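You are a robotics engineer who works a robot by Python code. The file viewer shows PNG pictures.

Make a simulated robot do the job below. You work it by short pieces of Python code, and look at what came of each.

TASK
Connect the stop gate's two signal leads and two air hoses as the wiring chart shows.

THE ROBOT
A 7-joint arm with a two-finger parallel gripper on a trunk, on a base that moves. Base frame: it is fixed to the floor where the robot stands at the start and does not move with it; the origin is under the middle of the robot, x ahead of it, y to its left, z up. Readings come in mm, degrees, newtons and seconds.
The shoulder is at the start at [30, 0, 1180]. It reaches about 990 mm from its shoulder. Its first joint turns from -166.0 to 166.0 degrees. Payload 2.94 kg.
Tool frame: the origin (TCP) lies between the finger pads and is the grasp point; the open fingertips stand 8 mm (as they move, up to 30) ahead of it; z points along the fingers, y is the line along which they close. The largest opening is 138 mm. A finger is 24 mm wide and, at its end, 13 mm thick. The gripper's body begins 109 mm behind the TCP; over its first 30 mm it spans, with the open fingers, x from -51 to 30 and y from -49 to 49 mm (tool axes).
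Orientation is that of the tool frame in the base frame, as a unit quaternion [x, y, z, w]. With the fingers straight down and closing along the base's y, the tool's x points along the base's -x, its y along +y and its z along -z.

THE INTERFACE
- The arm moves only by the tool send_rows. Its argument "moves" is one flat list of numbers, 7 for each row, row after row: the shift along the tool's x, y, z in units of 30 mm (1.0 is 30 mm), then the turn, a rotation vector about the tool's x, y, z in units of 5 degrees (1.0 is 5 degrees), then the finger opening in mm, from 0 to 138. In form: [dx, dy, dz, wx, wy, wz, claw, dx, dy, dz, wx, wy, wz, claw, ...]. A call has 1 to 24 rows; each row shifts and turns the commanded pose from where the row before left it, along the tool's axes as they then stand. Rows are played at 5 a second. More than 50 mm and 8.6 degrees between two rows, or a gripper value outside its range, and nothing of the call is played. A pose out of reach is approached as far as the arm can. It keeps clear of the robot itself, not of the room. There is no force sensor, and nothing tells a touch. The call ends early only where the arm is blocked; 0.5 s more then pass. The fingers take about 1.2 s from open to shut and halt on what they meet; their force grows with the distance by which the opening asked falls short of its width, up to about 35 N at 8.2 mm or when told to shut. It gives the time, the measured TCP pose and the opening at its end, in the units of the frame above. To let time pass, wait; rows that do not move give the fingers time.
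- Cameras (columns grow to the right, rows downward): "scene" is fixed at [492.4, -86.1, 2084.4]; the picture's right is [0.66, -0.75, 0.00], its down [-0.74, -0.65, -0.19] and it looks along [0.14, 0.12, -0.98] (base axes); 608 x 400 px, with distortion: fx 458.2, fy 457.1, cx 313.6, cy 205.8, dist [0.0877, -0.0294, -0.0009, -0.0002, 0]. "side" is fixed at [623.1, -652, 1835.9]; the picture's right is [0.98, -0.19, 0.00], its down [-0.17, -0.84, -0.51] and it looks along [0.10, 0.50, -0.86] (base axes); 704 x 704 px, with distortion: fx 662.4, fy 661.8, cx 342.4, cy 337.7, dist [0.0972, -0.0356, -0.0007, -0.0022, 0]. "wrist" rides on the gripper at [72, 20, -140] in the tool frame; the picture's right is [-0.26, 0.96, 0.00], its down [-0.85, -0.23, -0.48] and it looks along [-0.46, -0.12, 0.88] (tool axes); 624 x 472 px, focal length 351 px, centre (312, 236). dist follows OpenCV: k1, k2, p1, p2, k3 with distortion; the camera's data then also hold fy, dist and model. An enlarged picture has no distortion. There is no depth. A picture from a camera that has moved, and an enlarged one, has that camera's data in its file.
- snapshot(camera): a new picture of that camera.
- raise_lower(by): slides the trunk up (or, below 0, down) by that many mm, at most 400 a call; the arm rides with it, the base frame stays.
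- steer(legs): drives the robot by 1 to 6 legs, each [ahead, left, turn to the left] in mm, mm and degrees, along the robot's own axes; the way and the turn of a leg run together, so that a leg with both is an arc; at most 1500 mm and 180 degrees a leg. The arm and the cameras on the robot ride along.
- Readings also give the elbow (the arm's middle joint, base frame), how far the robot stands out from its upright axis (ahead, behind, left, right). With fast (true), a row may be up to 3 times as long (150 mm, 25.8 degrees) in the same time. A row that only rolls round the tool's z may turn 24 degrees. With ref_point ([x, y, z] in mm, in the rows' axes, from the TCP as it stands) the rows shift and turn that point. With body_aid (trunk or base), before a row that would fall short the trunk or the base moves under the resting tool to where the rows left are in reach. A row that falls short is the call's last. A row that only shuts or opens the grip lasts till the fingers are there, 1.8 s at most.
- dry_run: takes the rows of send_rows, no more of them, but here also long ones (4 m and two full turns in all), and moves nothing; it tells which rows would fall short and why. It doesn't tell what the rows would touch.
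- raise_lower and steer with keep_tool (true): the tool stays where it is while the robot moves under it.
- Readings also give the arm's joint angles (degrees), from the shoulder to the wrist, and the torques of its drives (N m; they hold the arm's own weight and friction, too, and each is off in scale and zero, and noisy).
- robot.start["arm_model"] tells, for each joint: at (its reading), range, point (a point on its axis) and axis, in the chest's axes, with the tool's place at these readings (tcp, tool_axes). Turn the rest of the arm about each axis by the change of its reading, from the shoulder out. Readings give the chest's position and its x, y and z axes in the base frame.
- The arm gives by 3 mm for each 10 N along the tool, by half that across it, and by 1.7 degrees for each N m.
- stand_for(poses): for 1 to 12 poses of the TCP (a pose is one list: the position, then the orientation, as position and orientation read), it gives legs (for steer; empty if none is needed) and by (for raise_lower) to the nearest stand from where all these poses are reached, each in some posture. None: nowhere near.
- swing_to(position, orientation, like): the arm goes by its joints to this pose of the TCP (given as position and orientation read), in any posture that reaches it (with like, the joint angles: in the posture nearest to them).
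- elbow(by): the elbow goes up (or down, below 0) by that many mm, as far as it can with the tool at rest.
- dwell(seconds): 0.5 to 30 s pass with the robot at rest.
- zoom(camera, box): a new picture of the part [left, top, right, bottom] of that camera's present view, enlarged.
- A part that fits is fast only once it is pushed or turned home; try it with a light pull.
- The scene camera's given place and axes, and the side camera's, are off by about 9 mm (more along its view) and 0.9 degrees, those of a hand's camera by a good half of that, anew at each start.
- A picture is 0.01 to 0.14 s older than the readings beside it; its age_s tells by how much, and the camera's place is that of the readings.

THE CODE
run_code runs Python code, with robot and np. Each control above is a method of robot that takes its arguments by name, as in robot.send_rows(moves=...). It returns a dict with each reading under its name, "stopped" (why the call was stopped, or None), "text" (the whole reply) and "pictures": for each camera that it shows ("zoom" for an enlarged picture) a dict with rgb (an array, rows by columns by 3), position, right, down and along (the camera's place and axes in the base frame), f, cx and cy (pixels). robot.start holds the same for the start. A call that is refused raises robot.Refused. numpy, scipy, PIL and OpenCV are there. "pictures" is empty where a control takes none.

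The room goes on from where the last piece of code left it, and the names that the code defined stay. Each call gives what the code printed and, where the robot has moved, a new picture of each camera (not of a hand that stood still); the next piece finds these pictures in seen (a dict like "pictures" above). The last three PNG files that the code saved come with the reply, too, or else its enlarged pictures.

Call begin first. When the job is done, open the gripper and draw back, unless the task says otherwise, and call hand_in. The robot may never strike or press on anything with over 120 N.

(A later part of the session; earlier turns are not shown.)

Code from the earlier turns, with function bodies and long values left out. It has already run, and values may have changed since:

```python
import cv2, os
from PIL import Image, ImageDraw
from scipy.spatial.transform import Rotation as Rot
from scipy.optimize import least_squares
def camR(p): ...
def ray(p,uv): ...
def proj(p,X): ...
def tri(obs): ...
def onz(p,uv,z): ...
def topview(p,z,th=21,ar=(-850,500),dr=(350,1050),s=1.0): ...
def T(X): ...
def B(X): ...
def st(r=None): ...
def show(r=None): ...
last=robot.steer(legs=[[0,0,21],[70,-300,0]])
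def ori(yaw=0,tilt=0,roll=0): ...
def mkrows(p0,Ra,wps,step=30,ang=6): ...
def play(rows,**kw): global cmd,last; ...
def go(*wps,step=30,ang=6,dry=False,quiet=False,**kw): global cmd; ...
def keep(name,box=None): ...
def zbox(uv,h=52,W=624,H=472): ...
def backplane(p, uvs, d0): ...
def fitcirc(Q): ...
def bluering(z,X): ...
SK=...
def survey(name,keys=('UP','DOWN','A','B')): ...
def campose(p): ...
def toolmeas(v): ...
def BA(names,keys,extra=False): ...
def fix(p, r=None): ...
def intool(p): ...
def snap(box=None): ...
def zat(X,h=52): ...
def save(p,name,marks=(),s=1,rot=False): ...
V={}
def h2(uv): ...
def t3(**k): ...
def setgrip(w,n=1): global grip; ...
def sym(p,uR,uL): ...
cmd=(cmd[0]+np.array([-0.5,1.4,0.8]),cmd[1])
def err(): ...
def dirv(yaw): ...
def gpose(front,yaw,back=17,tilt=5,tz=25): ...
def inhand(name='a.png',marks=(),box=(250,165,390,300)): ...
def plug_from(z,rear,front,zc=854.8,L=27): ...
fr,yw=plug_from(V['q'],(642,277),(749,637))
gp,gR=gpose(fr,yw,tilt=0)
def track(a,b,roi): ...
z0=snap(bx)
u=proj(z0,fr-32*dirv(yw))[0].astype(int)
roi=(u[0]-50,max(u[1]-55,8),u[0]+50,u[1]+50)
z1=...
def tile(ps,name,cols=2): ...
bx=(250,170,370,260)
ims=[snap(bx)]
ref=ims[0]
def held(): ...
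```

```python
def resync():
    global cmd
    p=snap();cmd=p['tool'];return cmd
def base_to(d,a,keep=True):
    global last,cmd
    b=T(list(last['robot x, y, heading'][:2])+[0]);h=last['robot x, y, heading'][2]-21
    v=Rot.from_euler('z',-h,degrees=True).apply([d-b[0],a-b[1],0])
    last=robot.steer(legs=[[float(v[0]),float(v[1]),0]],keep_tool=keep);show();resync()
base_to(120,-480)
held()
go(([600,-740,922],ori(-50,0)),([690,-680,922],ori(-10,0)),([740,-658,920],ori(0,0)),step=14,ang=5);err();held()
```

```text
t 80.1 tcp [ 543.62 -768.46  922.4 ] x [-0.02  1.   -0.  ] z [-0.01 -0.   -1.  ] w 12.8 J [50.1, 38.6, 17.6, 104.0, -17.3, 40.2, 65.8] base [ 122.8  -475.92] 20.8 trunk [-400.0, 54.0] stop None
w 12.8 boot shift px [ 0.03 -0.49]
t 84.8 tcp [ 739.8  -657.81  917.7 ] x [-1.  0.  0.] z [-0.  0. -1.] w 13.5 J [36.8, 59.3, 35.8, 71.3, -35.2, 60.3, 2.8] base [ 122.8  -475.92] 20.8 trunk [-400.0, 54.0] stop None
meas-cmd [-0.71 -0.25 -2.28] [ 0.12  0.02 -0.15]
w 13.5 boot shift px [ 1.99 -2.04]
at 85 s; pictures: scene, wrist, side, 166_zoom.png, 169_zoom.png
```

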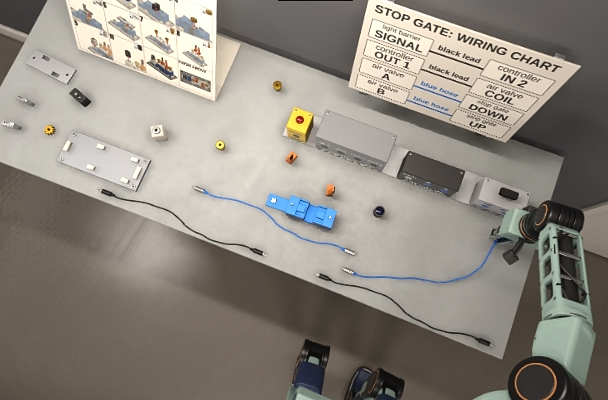

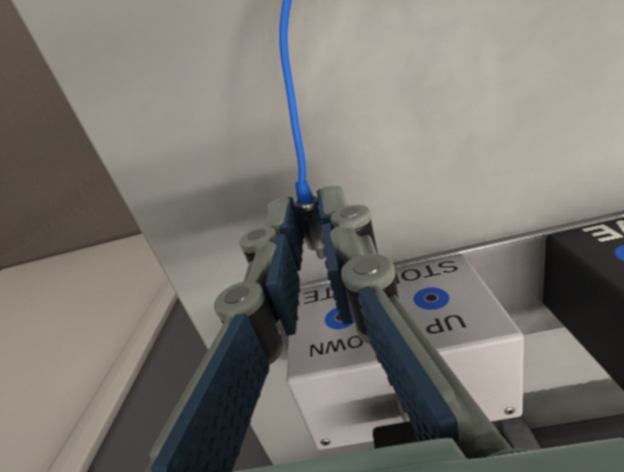

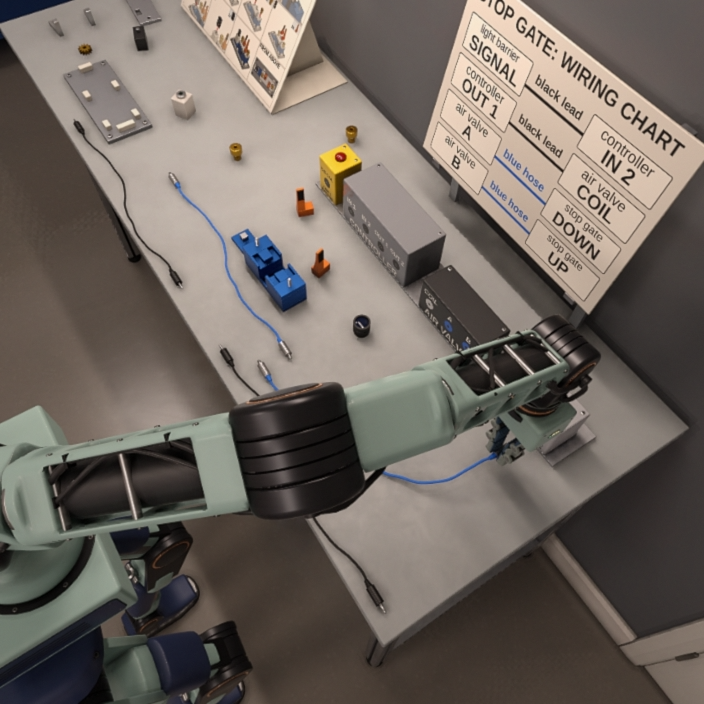

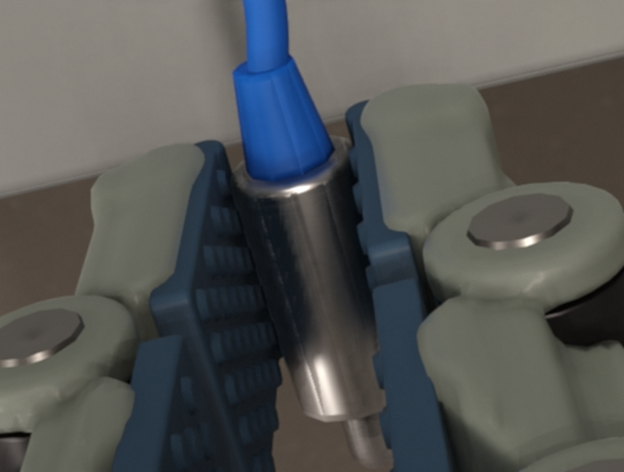

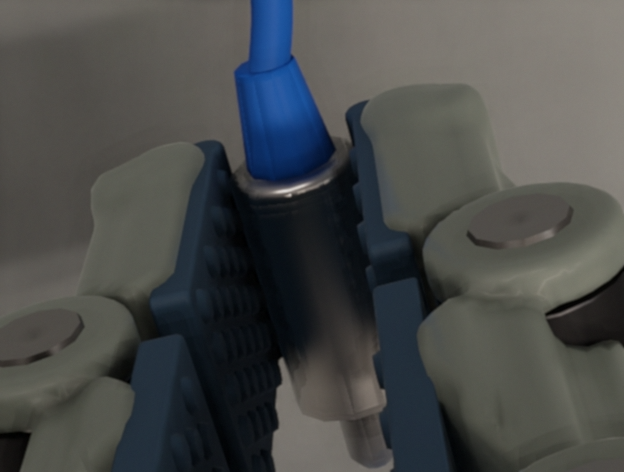

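```python
from scipy import ndimage as ndi
def rect(z,X,h=16,s=15):
    g=np.arange(-h*s,h*s+1)/s
    A,Z=np.meshgrid(X[1]-g,X[2]-g)
    uv=proj(z,np.c_[np.full(A.size,X[0]),A.ravel(),Z.ravel()]).reshape(A.shape+(2,)).astype(np.float32)
    return cv2.remap(z['rgb'],uv[...,0],uv[...,1],cv2.INTER_CUBIC,borderMode=cv2.BORDER_REPLICATE)
def ring(z,X,r0=10,h=16,s=15,sr=4,dr=0.6):
    im=rect(z,X,h,s).astype(np.float32);im=np.log(cv2.GaussianBlur(im,(0,0),1.5)+15)
    gx=cv2.Sobel(im,cv2.CV_32F,1,0);gy=cv2.Sobel(im,cv2.CV_32F,0,1)
    an=np.linspace(0,2*np.pi,120,endpoint=False);cs,sn=np.cos(an),np.sin(an)
    best=(-1,)
    o=np.arange(-sr*s,sr*s+1,2)+h*s;CX,CY=np.meshgrid(o,o)
    for r in np.arange(r0-dr,r0+dr+.01,0.15):
        x=np.rint(CX[...,None]+r*s*cs).astype(int);y=np.rint(CY[...,None]+r*s*sn).astype(int)
        g=gx[y,x]*cs[:,None]+gy[y,x]*sn[:,None]
        sc=np.linalg.norm(np.clip(g,-.5,.5).mean(2),axis=-1);i=np.unravel_index(sc.argmax(),sc.shape)
        if sc[i]>best[0]: best=(sc[i],CX[i],CY[i],r,np.clip(g[i],-.5,.5).mean(0))
    _,cx,cy,r,col=best;col=col/np.linalg.norm(col)
    rr=r*s+np.arange(-6,6.01,.25);x=cx+np.outer(cs,rr);y=cy+np.outer(sn,rr)
    g=ndi.map_coordinates(gx@col,[y,x],order=3)*cs[:,None]+ndi.map_coordinates(gy@col,[y,x],order=3)*sn[:,None]
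    j=g.argmax(1);gm=g.max(1);ok=(gm>0.45*np.percentile(gm,85))&(j>0)&(j<len(rr)-1)
    Q=np.c_[x[np.arange(120),j],y[np.arange(120),j]]/s
    for it in range(5):
        c,r,e=fitcirc(Q[ok]);res=np.abs(np.linalg.norm(Q-c,axis=1)-r);ok2=ok&(res<max(2*e,0.06))
        if ok2.sum()>12: ok=ok2
    return np.array([X[0],X[1]-(c[0]-h),X[2]-(c[1]-h)]),r,e,ok.mean()
for k in ('DOWN','UP'):
    z=zat(SK[k]);print(k,ring(z,SK[k]),SK[k]);Image.fromarray(rect(z,SK[k])).save(k+'.png')
z=snap((262,170,362,275));zt=intool(z);save(zt,'a.png',s=2);V['h']=zt
```

```text
DOWN (array([ 808.19, -657.96,  893.41]), np.float64(9.996520709975833), np.float64(0.030230226875798575), np.float64(0.5)) [ 808.19 -658.15  894.05]
UP (array([ 808.12, -603.63,  893.38]), np.float64(10.0419351474338), np.float64(0.02283057153941336), np.float64(0.9083333333333333)) [ 808.12 -604.02  894.03]
at 85 s; pictures: DOWN.png, UP.png, a.png
```

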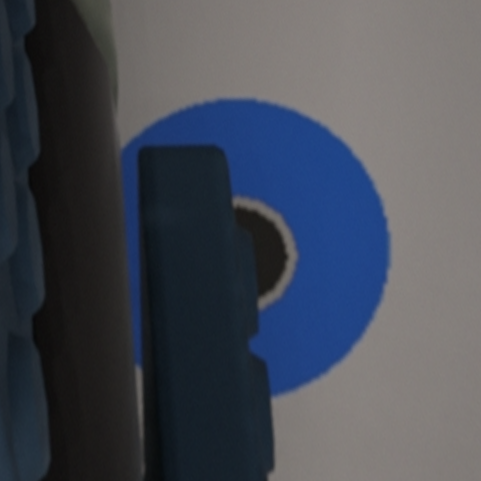

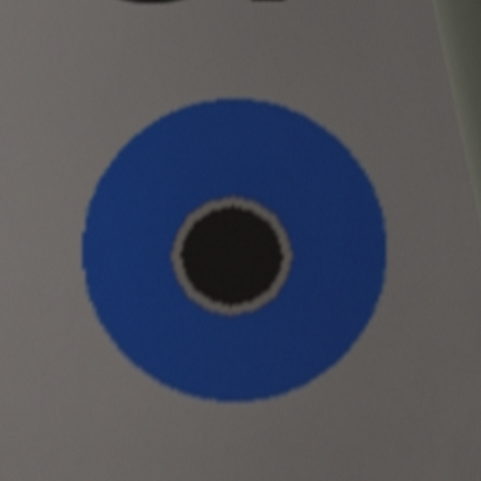

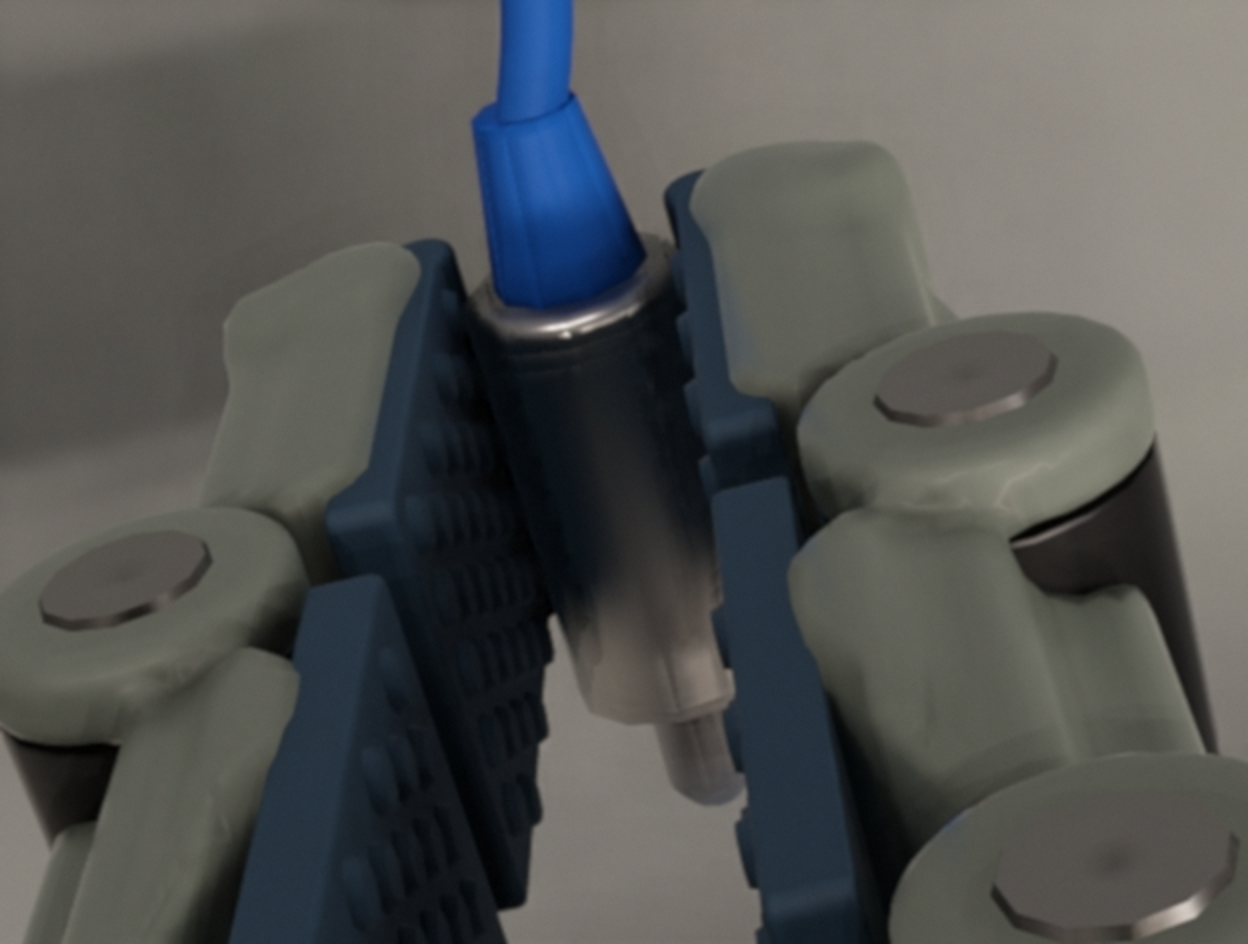

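```python
HOSE=[(-37,3.0),(-27,4.7),(-26.3,6.5),(-0.7,6.5),(7.5,3.0),(9,1.8)]
def overlay(zt,name,front,prof=HOSE,pitch=0,yaw=0,extra=(),s=2):
    im=Image.fromarray(zt['rgb']).resize((624*s,472*s),Image.BICUBIC);d=ImageDraw.Draw(im)
    Rp=Rot.from_euler('zy',[yaw,pitch],degrees=True).as_matrix();an=np.linspace(0,2*np.pi,40)
    def circ(c,r,col,Rp):
        Q=np.array(c)+np.c_[0*an,r*np.cos(an),r*np.sin(an)]@Rp.T
        for u,v in (proj(zt,Q)+.5)*s-.5: d.ellipse([u-1,v-1,u+1,v+1],fill=col)
    for t,r in prof: circ(np.array(front)+Rp@[-t,0,0],r,'red',Rp)
    for c,r in extra: circ(c,r,'lime',np.eye(3))
    im.save(name)
def ontz(zt,uv,z): return onz(zt,h2(uv),z)
for uv in [(526,110),(571,280),(648,672),(703,772)]: print(ontz(V['h'],uv,24.8))
overlay(V['h'],'a.png',[-17.3,0,24.8])
```

```text
[19.56  0.38 24.8 ]
[ 9.3   0.12 24.8 ]
[-16.25  -2.09  24.8 ]
[-23.9   -0.63  24.8 ]
at 85 s; pictures: a.png
```

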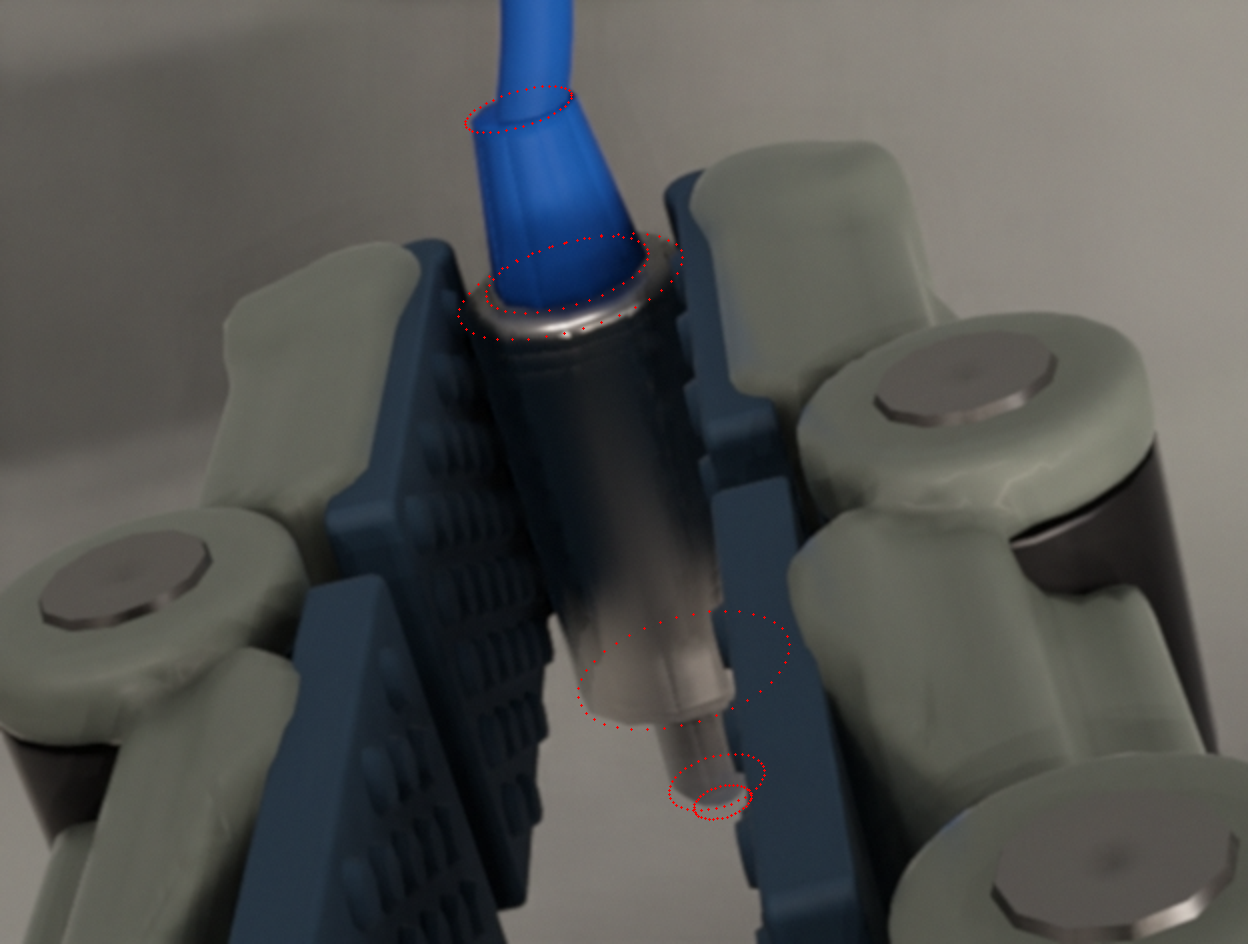

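```python
def locate(keys,r0=10,verbose=True,minfrac=0.25):
    p=snap();pt,Rt=p['tool'];obs=[]
    for k in keys:
        uv=proj(p,SK[k])[0]
        if not(20<uv[0]<604 and 20<uv[1]<435): continue
        z=snap(zbox(uv,52));X,r,e,fr_=ring(z,SK[k],r0,sr=3,dr=0.3)
        if verbose: print('  ',k,X-SK[k],round(r,3),round(e,3),round(fr_,2))
        if e<0.09 and fr_>minfrac and abs(r-r0)<0.25: obs.append((k,X,r,fr_))
    o=p['position']
    def f(x):
        dR=Rot.from_rotvec(x[3:],degrees=True).as_matrix();oo=pt+x[:3]+dR@(o-pt);r=[x[:3]/0.7,x[3:]/0.1]
        for k,X,rr,fr_ in obs:
            v=dR@(X-o);s=(SK[k][0]-oo[0])/v[0];Y=oo+v*s
            r.append((Y-SK[k])[1:]/(0.06 if fr_>0.7 else 0.15))
        return np.concatenate(r)
    x=least_squares(f,np.zeros(6)).x
    return pt+x[:3],Rot.from_rotvec(x[3:],degrees=True).as_matrix()@Rt
def rel(v,R=None,step=3,**kw):
    return go((cmd[0]+np.array(v,float),R),step=step,quiet=True,**kw)
def tiperr(k,tip,keys):
    pt,Rt=locate(keys);X=pt+Rt@np.array(tip);e=SK[k]-X
    print('tcp',pt,'cmd',cmd[0],'socket-tip',e);return e,Rt.T@(SK[k]-pt)
tip=[-25.3,0,24.8]
e,_=tiperr('DOWN',tip,['DOWN','UP'])
rel(e-[15,0,0],step=8)
e,_=tiperr('DOWN',tip,['DOWN','UP'])
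rel(e-[5,0,0])
e,st_=tiperr('DOWN',tip,['DOWN','UP'])
z=intool(snap((275,200,365,290)));overlay(z,'a.png',[-16.8,0,24.8],extra=[(st_,10),(st_,3.4)])
```

```text
DOWN [ 0.    0.19 -0.63] 10.0 0.036 0.56
   UP [ 0.    0.39 -0.65] 10.041 0.024 0.91
tcp [ 739.72 -658.51  917.86] cmd [ 740. -658.  920.] socket-tip [43.18  0.37  0.99]
   DOWN [0.   0.04 0.34] 9.966 0.032 0.48
   UP [0.   0.33 0.44] 10.042 0.025 0.88
tcp [ 767.94 -658.26  919.36] cmd [ 768.18 -657.63  920.99] socket-tip [14.94  0.15 -0.52]
   DOWN [0.   1.32 0.02] 9.924 0.027 0.38
   UP [0.   1.57 0.36] 10.029 0.025 0.85
tcp [ 778.46 -659.32  919.81] cmd [ 778.11 -657.48  920.47] socket-tip [ 4.42  1.26 -0.97]
at 87 s; pictures: scene, wrist, side, a.png
```

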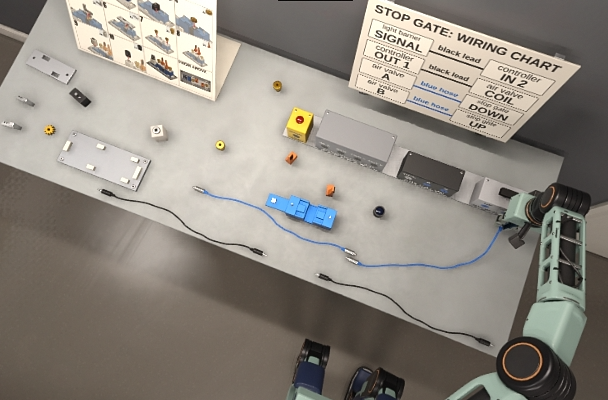

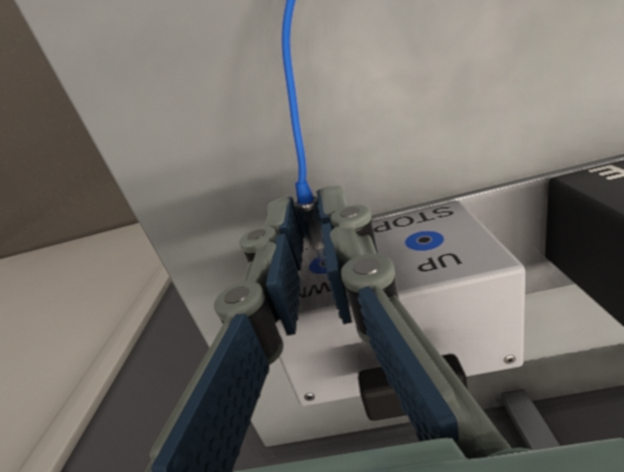

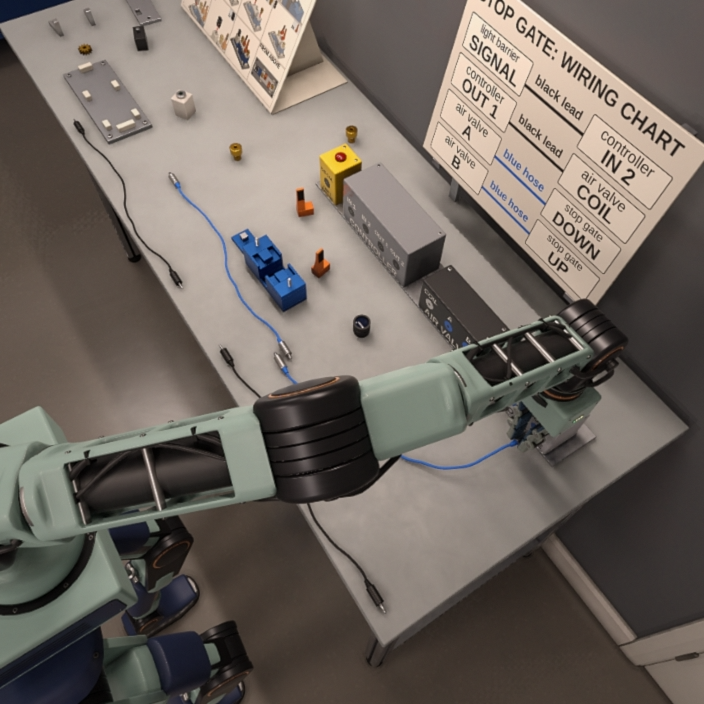

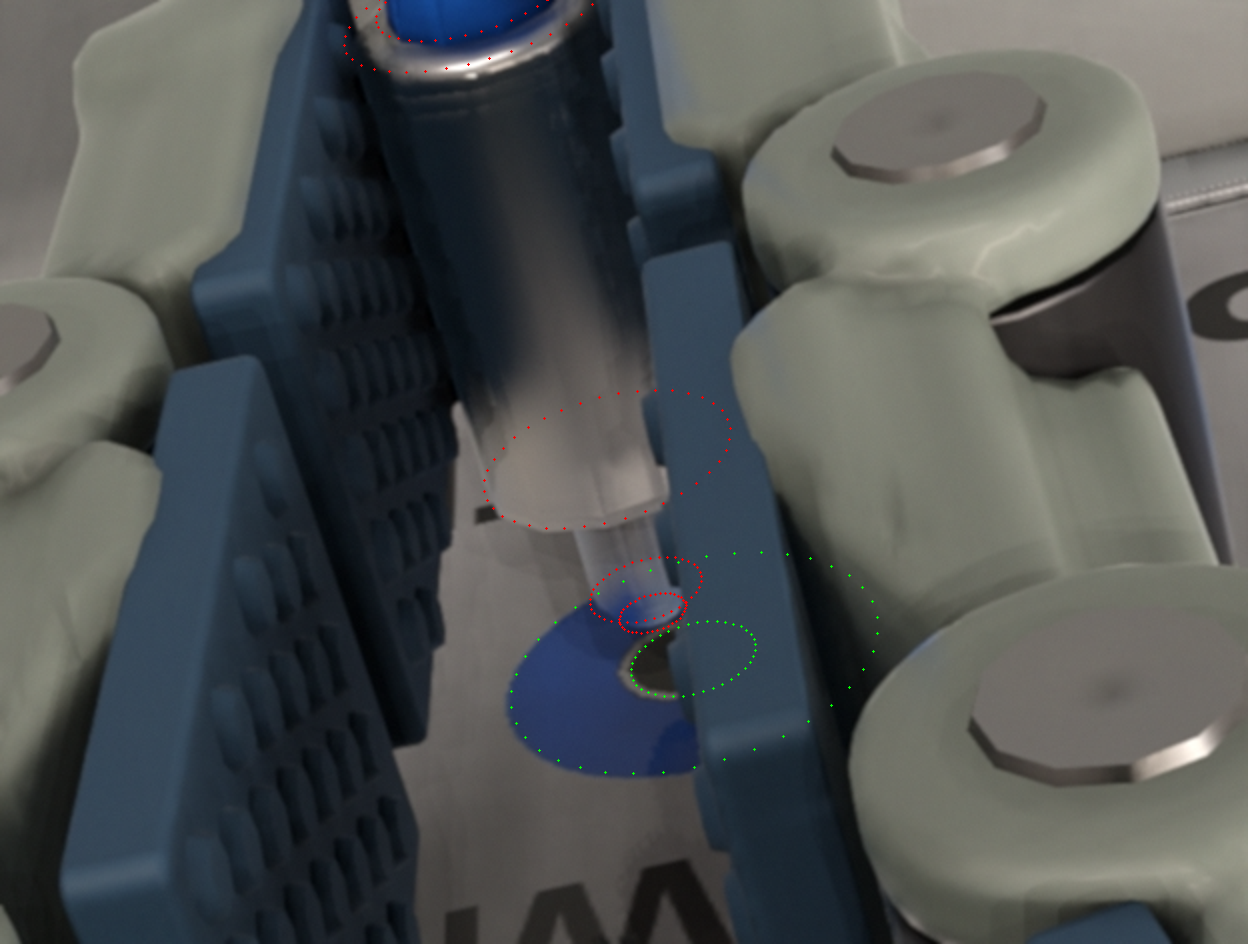

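```python
def align(k,keys,gap,n=4,tol=0.35):
    for i in range(n):
        e,s_=tiperr(k,tip,keys)
        if np.abs(e[1:]).max()<tol and abs(e[0]-gap)<0.8: break
        rel((e-[gap,0,0])*0.9)
    else: e,s_=tiperr(k,tip,keys)
    return e,s_
e,s_=align('DOWN',['DOWN','UP'],1.5)
z=intool(snap((275,200,365,290)));overlay(z,'a.png',[-16.8,0,24.8],extra=[(s_,10),(s_,3.4)])
```

```text
DOWN [0.   1.15 0.23] 9.887 0.031 0.41
   UP [0.   1.58 0.36] 10.032 0.025 0.86
tcp [ 778.54 -659.09  919.36] cmd [ 778.11 -657.48  920.47] socket-tip [ 4.34  1.03 -0.52]
   DOWN [0.   1.34 1.45] 9.936 0.028 0.45
   UP [0.   1.36 1.2 ] 9.994 0.031 0.89
tcp [ 781.43 -657.83  919.46] cmd [ 780.67 -656.55  920.  ] socket-tip [ 1.48 -0.28 -0.59]
   DOWN [0.   0.55 0.48] 9.935 0.03 0.42
   UP [0.   0.6  0.29] 10.002 0.027 0.88
tcp [ 781.53 -657.89  918.26] cmd [ 780.65 -656.8   919.47] socket-tip [ 1.36 -0.21  0.6 ]
   DOWN [ 0.   -0.04  0.66] 9.891 0.037 0.43
   UP [0.   0.31 0.59] 10.039 0.025 0.9
tcp [ 780.49 -658.3   918.27] cmd [ 780.53 -656.99  920.01] socket-tip [2.39 0.21 0.57]
   DOWN [0.   0.47 0.34] 9.982 0.033 0.47
   UP [0.   0.85 0.19] 10.055 0.026 0.87
tcp [ 781.23 -657.91  919.44] cmd [ 781.33 -656.8   920.52] socket-tip [ 1.67 -0.2  -0.58]
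at 89 s; pictures: scene, wrist, side, a.png
```

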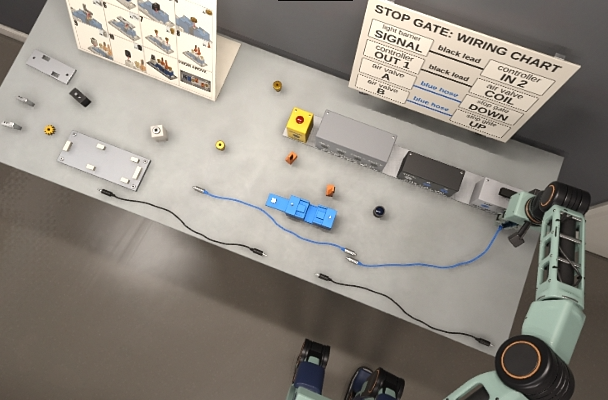

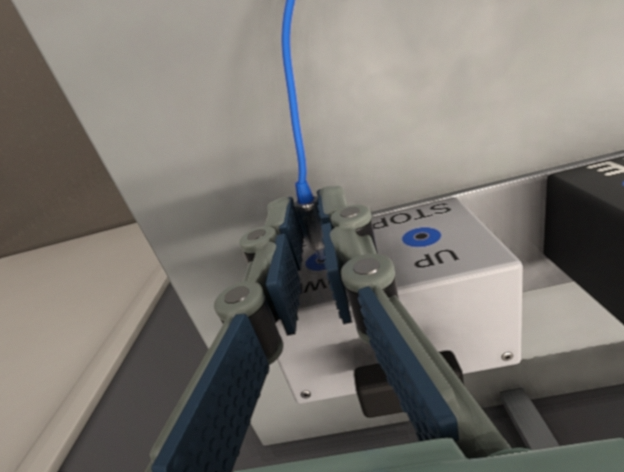

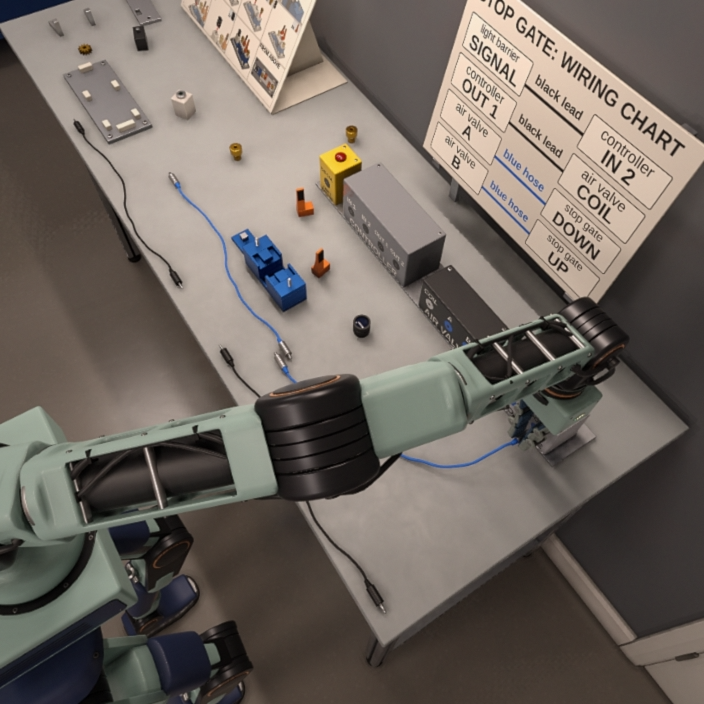

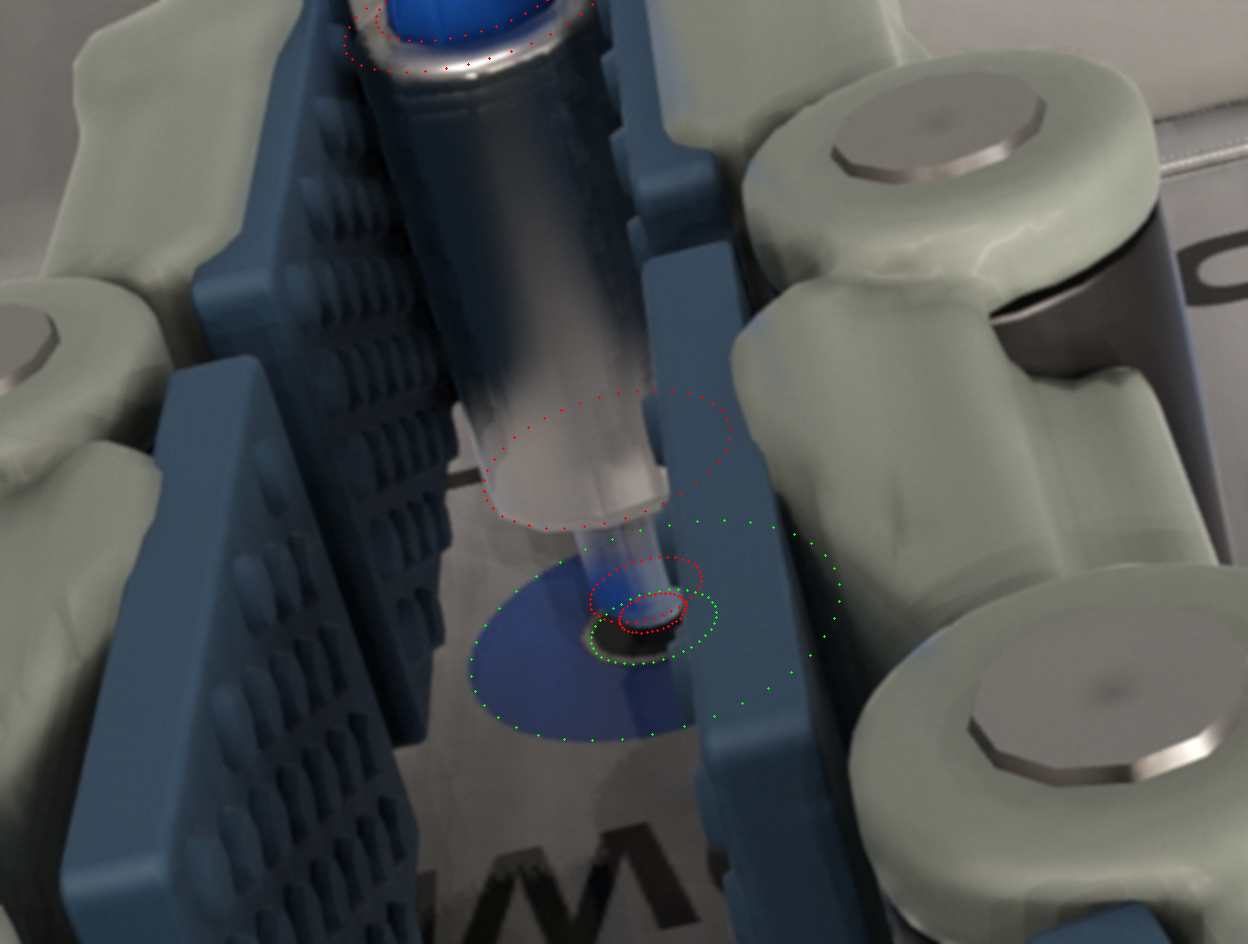

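```python
ib=(270,178,370,278)
def push(k,keys,steps,name='a.png',maxslip=12):
    global ref2
    ref2=snap(ib);ims=[]
    u=proj(intool(ref2),[14,0,24.8])[0].astype(int);roi=(u[0]-55,max(u[1]-55,22),u[0]+55,u[1]+45)
    for s in steps:
        ok=rel([s,0,0] if np.isscalar(s) else s,step=1.5)
        if not ok: resync()
        pt,Rt=locate(keys,verbose=False);e=SK[k]-(pt+Rt@np.array(tip))
        z=snap(ib);ims.append(z);sl=trk(ref2,z,roi)
        print('cmd',cmd[0],'tcp',pt,'socket-tip',e,'slip px',sl,'w',last['gripper_width'],'tq',last['joint torques'])
        if not ok or np.abs(sl).max()>maxslip: break
    tile(ims[-4:],name)
def trk(a,b,roi):
    x0,y0,x1,y1=roi
    def g(p):
        im=p['rgb'].astype(np.float32);return cv2.GaussianBlur((im[...,2]-im[...,0])/(im[...,2]+im[...,0]+20),(0,0),1)
    A=g(a)[y0:y1,x0:x1];r=cv2.matchTemplate(g(b),A,cv2.TM_CCOEFF_NORMED)
    y,x=np.unravel_index(r.argmax(),r.shape);return np.array([x-x0,y-y0])
push('DOWN',['DOWN','UP'],[[2,0,-0.2],2,2,2])
```

```text
cmd [ 783.33 -656.8   920.32] tcp [ 783.19 -658.08  919.23] socket-tip [-0.24 -0.05 -0.32] slip px [0 1] w 12.4 tq [-0.15, -15.62, 3.93, -6.5, -0.29, -0.39, -0.03]
cmd [ 785.33 -656.8   920.32] tcp [ 784.75 -658.05  919.06] socket-tip [-1.77 -0.08 -0.12] slip px [0 1] w 12.4 tq [-0.62, -15.53, 4.06, -6.64, -0.31, -0.92, 0.02]
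cmd [ 787.33 -656.8   920.32] tcp [ 785.13 -658.16  919.  ] socket-tip [-2.15 -0.03 -0.05] slip px [0 1] w 12.4 tq [0.25, -15.51, 3.95, -6.66, -0.76, -1.52, 0.05]
cmd [ 789.33 -656.8   920.32] tcp [ 786.35 -658.24  919.22] socket-tip [-3.24 -0.   -0.15] slip px [0 1] w 12.4 tq [-0.44, -16.13, 4.06, -7.85, -0.76, -1.82, 0.02]
at 92 s; pictures: scene, wrist, side, a.png
```

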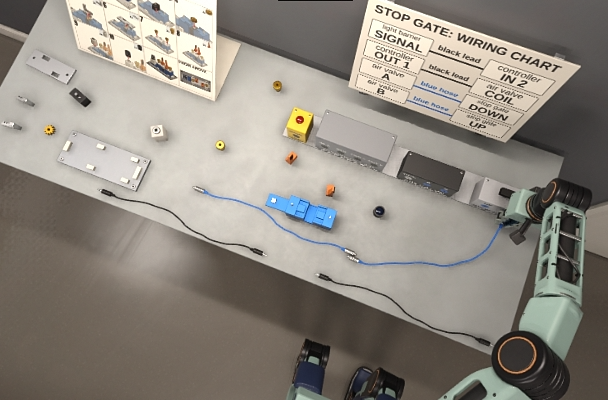

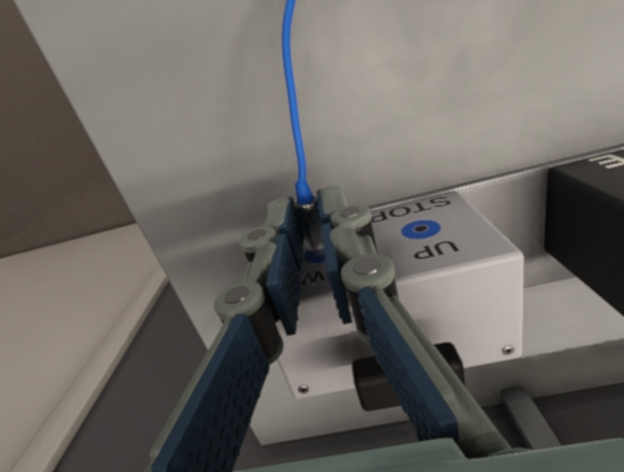

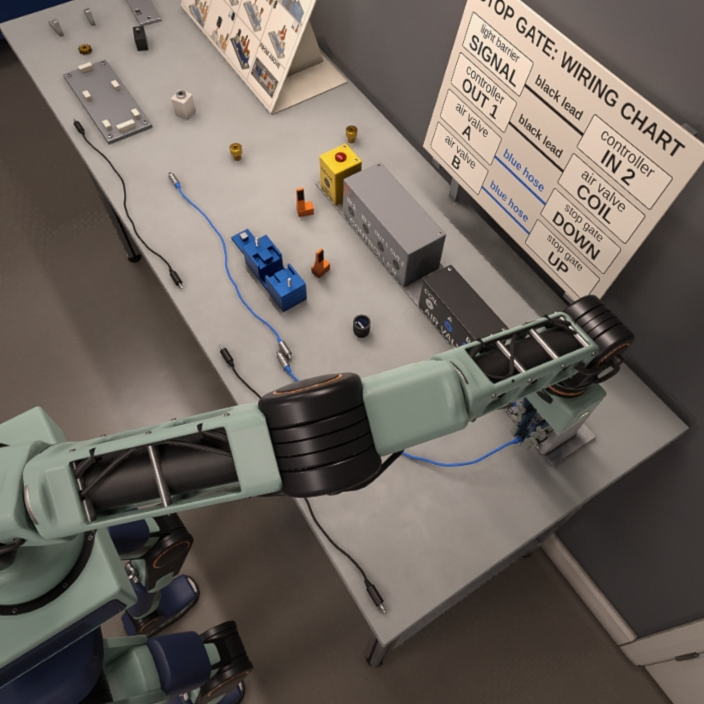

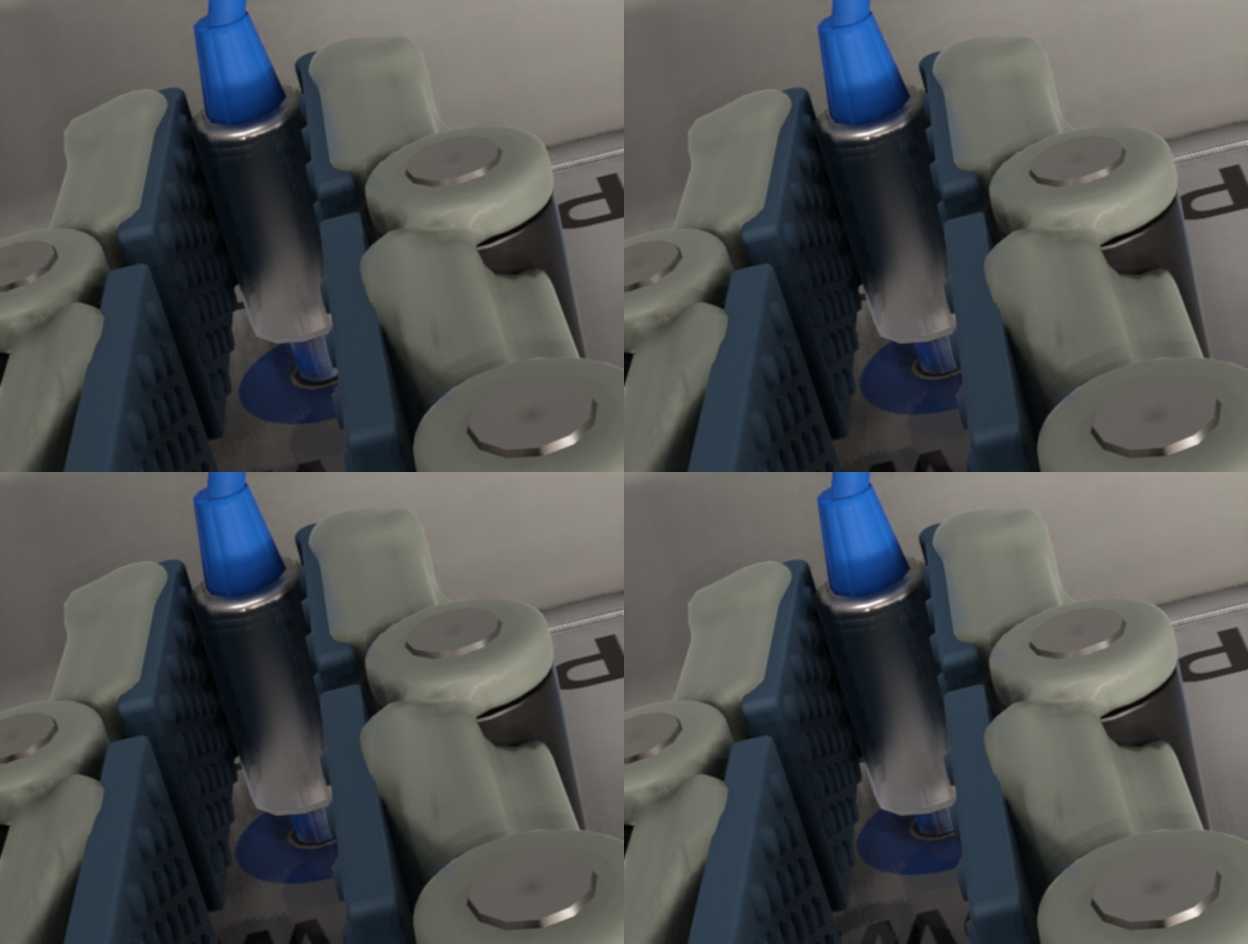

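```python
push('DOWN',['DOWN','UP'],[2,2,2,2])
```

```text
cmd [ 791.33 -656.8   920.32] tcp [ 787.04 -658.22  919.11] socket-tip [-3.92 -0.02 -0.03] slip px [0 0] w 12.4 tq [-1.26, -16.73, 4.35, -7.95, -0.79, -2.34, 0.08]
cmd [ 793.33 -656.8   920.32] tcp [ 787.75 -658.37  919.65] socket-tip [-4.57  0.15 -0.52] slip px [0 0] w 13.3 tq [-2.13, -17.68, 5.02, -8.75, -0.77, -3.16, 0.09]
cmd [ 795.33 -656.8   920.32] tcp [ 791.45 -658.47  920.16] socket-tip [-8.34  0.29 -1.1 ] slip px [-1 -1] w 13.3 tq [-1.66, -16.49, 4.57, -8.27, -0.53, -2.35, 0.02]
cmd [ 797.33 -656.8   920.32] tcp [ 791.51 -658.42  920.34] socket-tip [-8.32  0.3  -1.19] slip px [-1 -1] w 13.3 tq [-2.27, -17.84, 5.28, -9.04, -0.26, -3.03, 0.01]
at 94 s; pictures: scene, wrist, side, a.png
```

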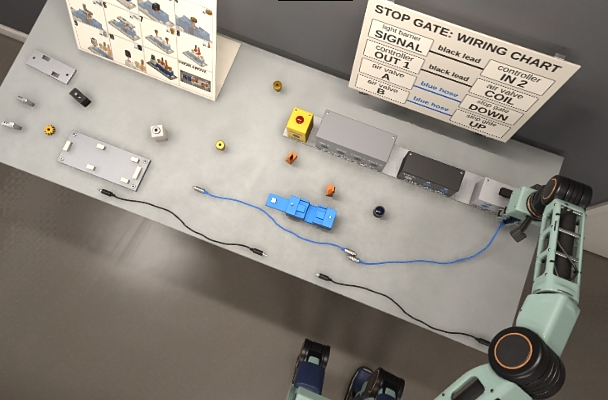

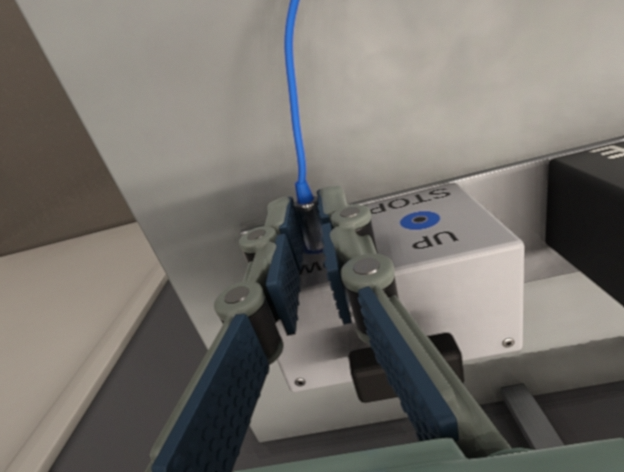

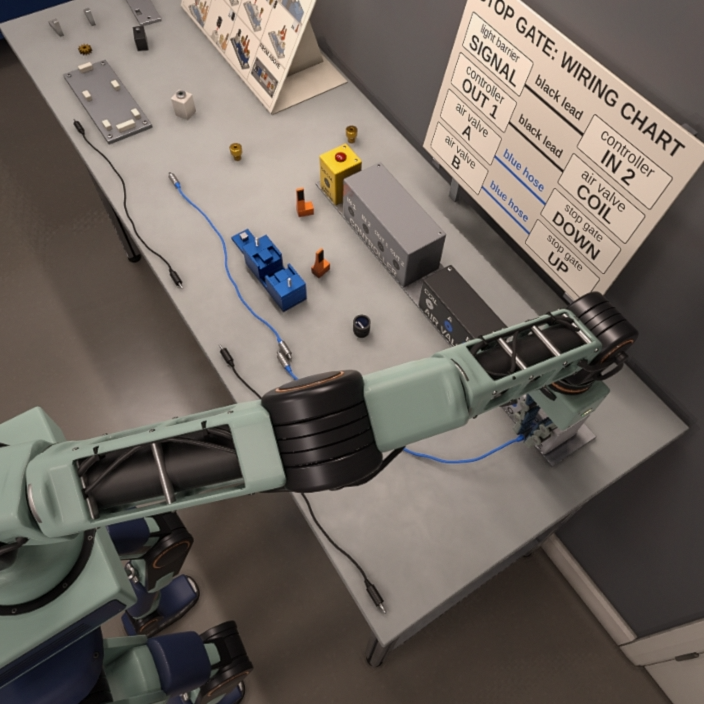

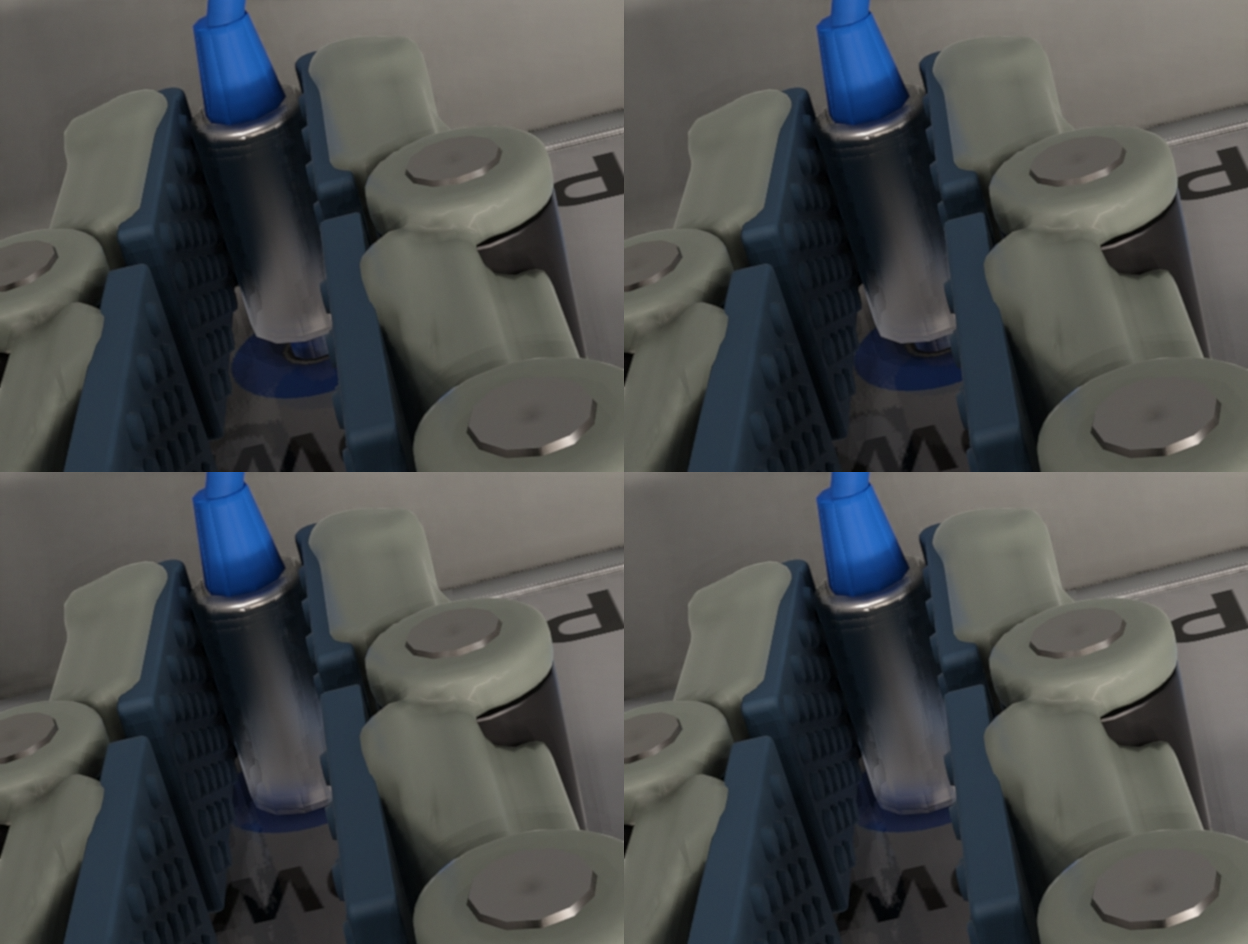

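```python
push('DOWN',['DOWN','UP'],[2,-7.5,-1.5,-1.5])
```

```text
cmd [ 799.33 -656.8   920.32] tcp [ 793.12 -658.46  919.72] socket-tip [-9.8   0.27 -0.44] slip px [ -3 -11] w 12.8 tq [-2.61, -17.53, 5.38, -9.57, -0.43, -3.59, 0.01]
cmd [ 791.83 -656.8   920.32] tcp [ 792.93 -658.46  919.51] socket-tip [-10.05   0.29  -0.67] slip px [ -4 -14] w 12.8 tq [1.78, -16.68, 3.91, -6.1, -0.24, 0.35, 0.06]
at 96 s; pictures: scene, wrist, side, a.png
```

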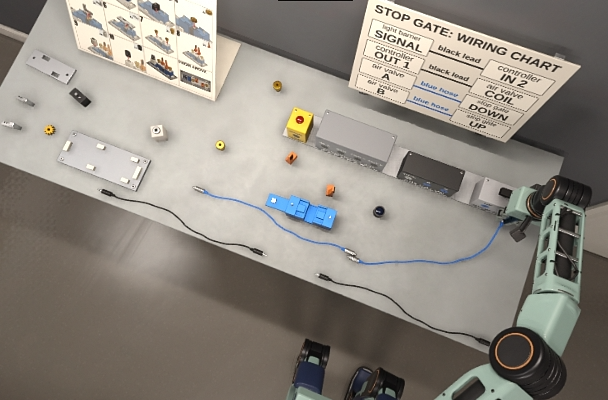

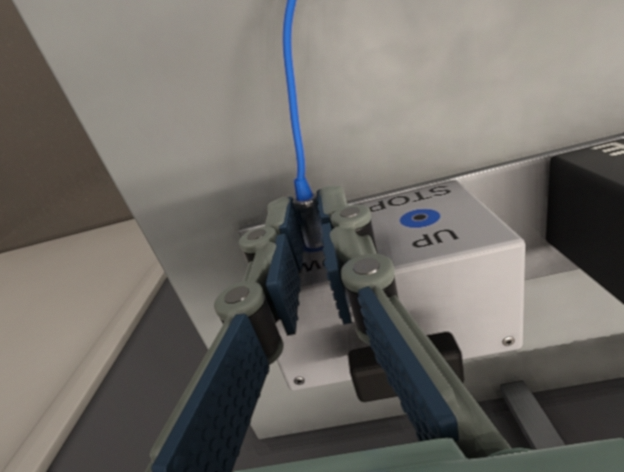

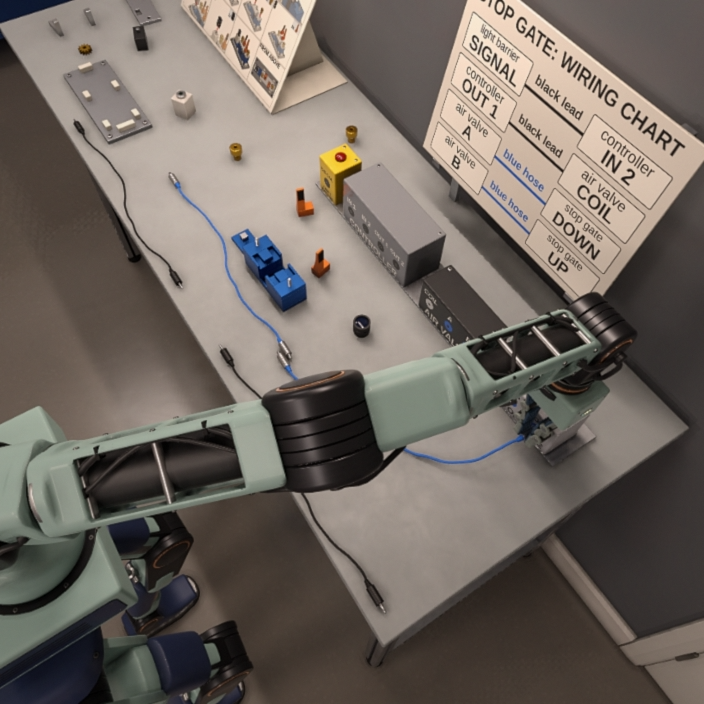

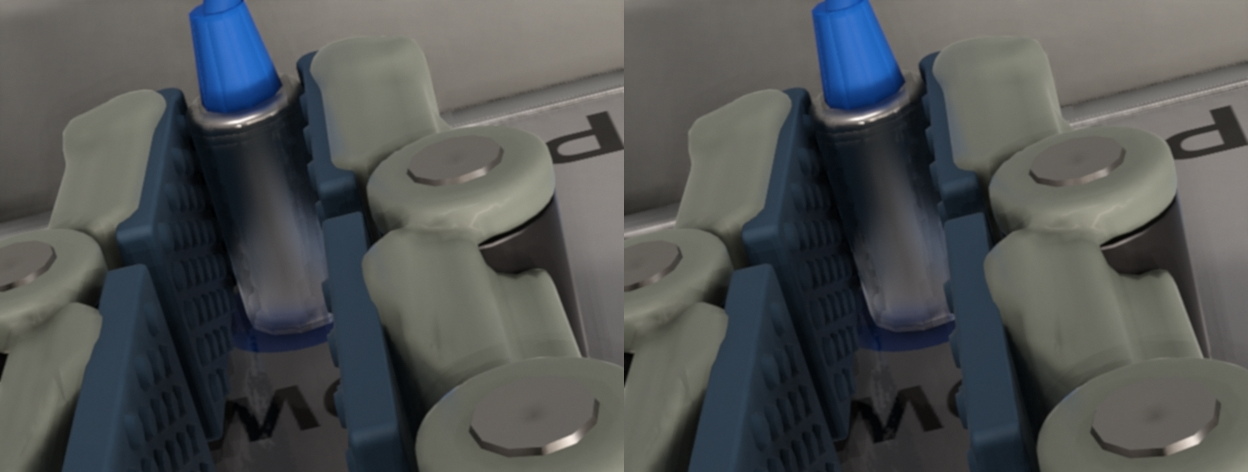

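```python
push('DOWN',['DOWN','UP'],[-1.5,1.5+1])
setgrip(26,2)
rel([-6,0,0]);rel([-10,0,60],step=12);show()
z=zat(SK['DOWN']-[15,0,0],60);save(z,'b.png',s=2)
```

```text
cmd [ 790.33 -656.8   920.32] tcp [ 792.63 -658.38  919.26] socket-tip [-9.98  0.26 -0.66] slip px [0 0] w 12.8 tq [2.31, -15.68, 2.93, -4.55, -0.2, 1.66, 0.03]
cmd [ 792.83 -656.8   920.32] tcp [ 793.11 -658.27  918.8 ] socket-tip [-10.27   0.15  -0.  ] slip px [0 0] w 12.8 tq [0.18, -15.71, 3.45, -5.97, -0.35, 0.18, -0.01]
t 100.3 tcp [ 775.73 -658.53  979.7 ] x [-1.  0. -0.] z [ 0. -0. -1.] w 26.2 J [33.4, 60.2, 38.0, 57.7, -34.2, 71.6, -0.1] base [ 122.8  -475.92] 20.8 trunk [-400.0, 54.0] stop None
at 100 s; pictures: scene, wrist, side, a.png, b.png
```

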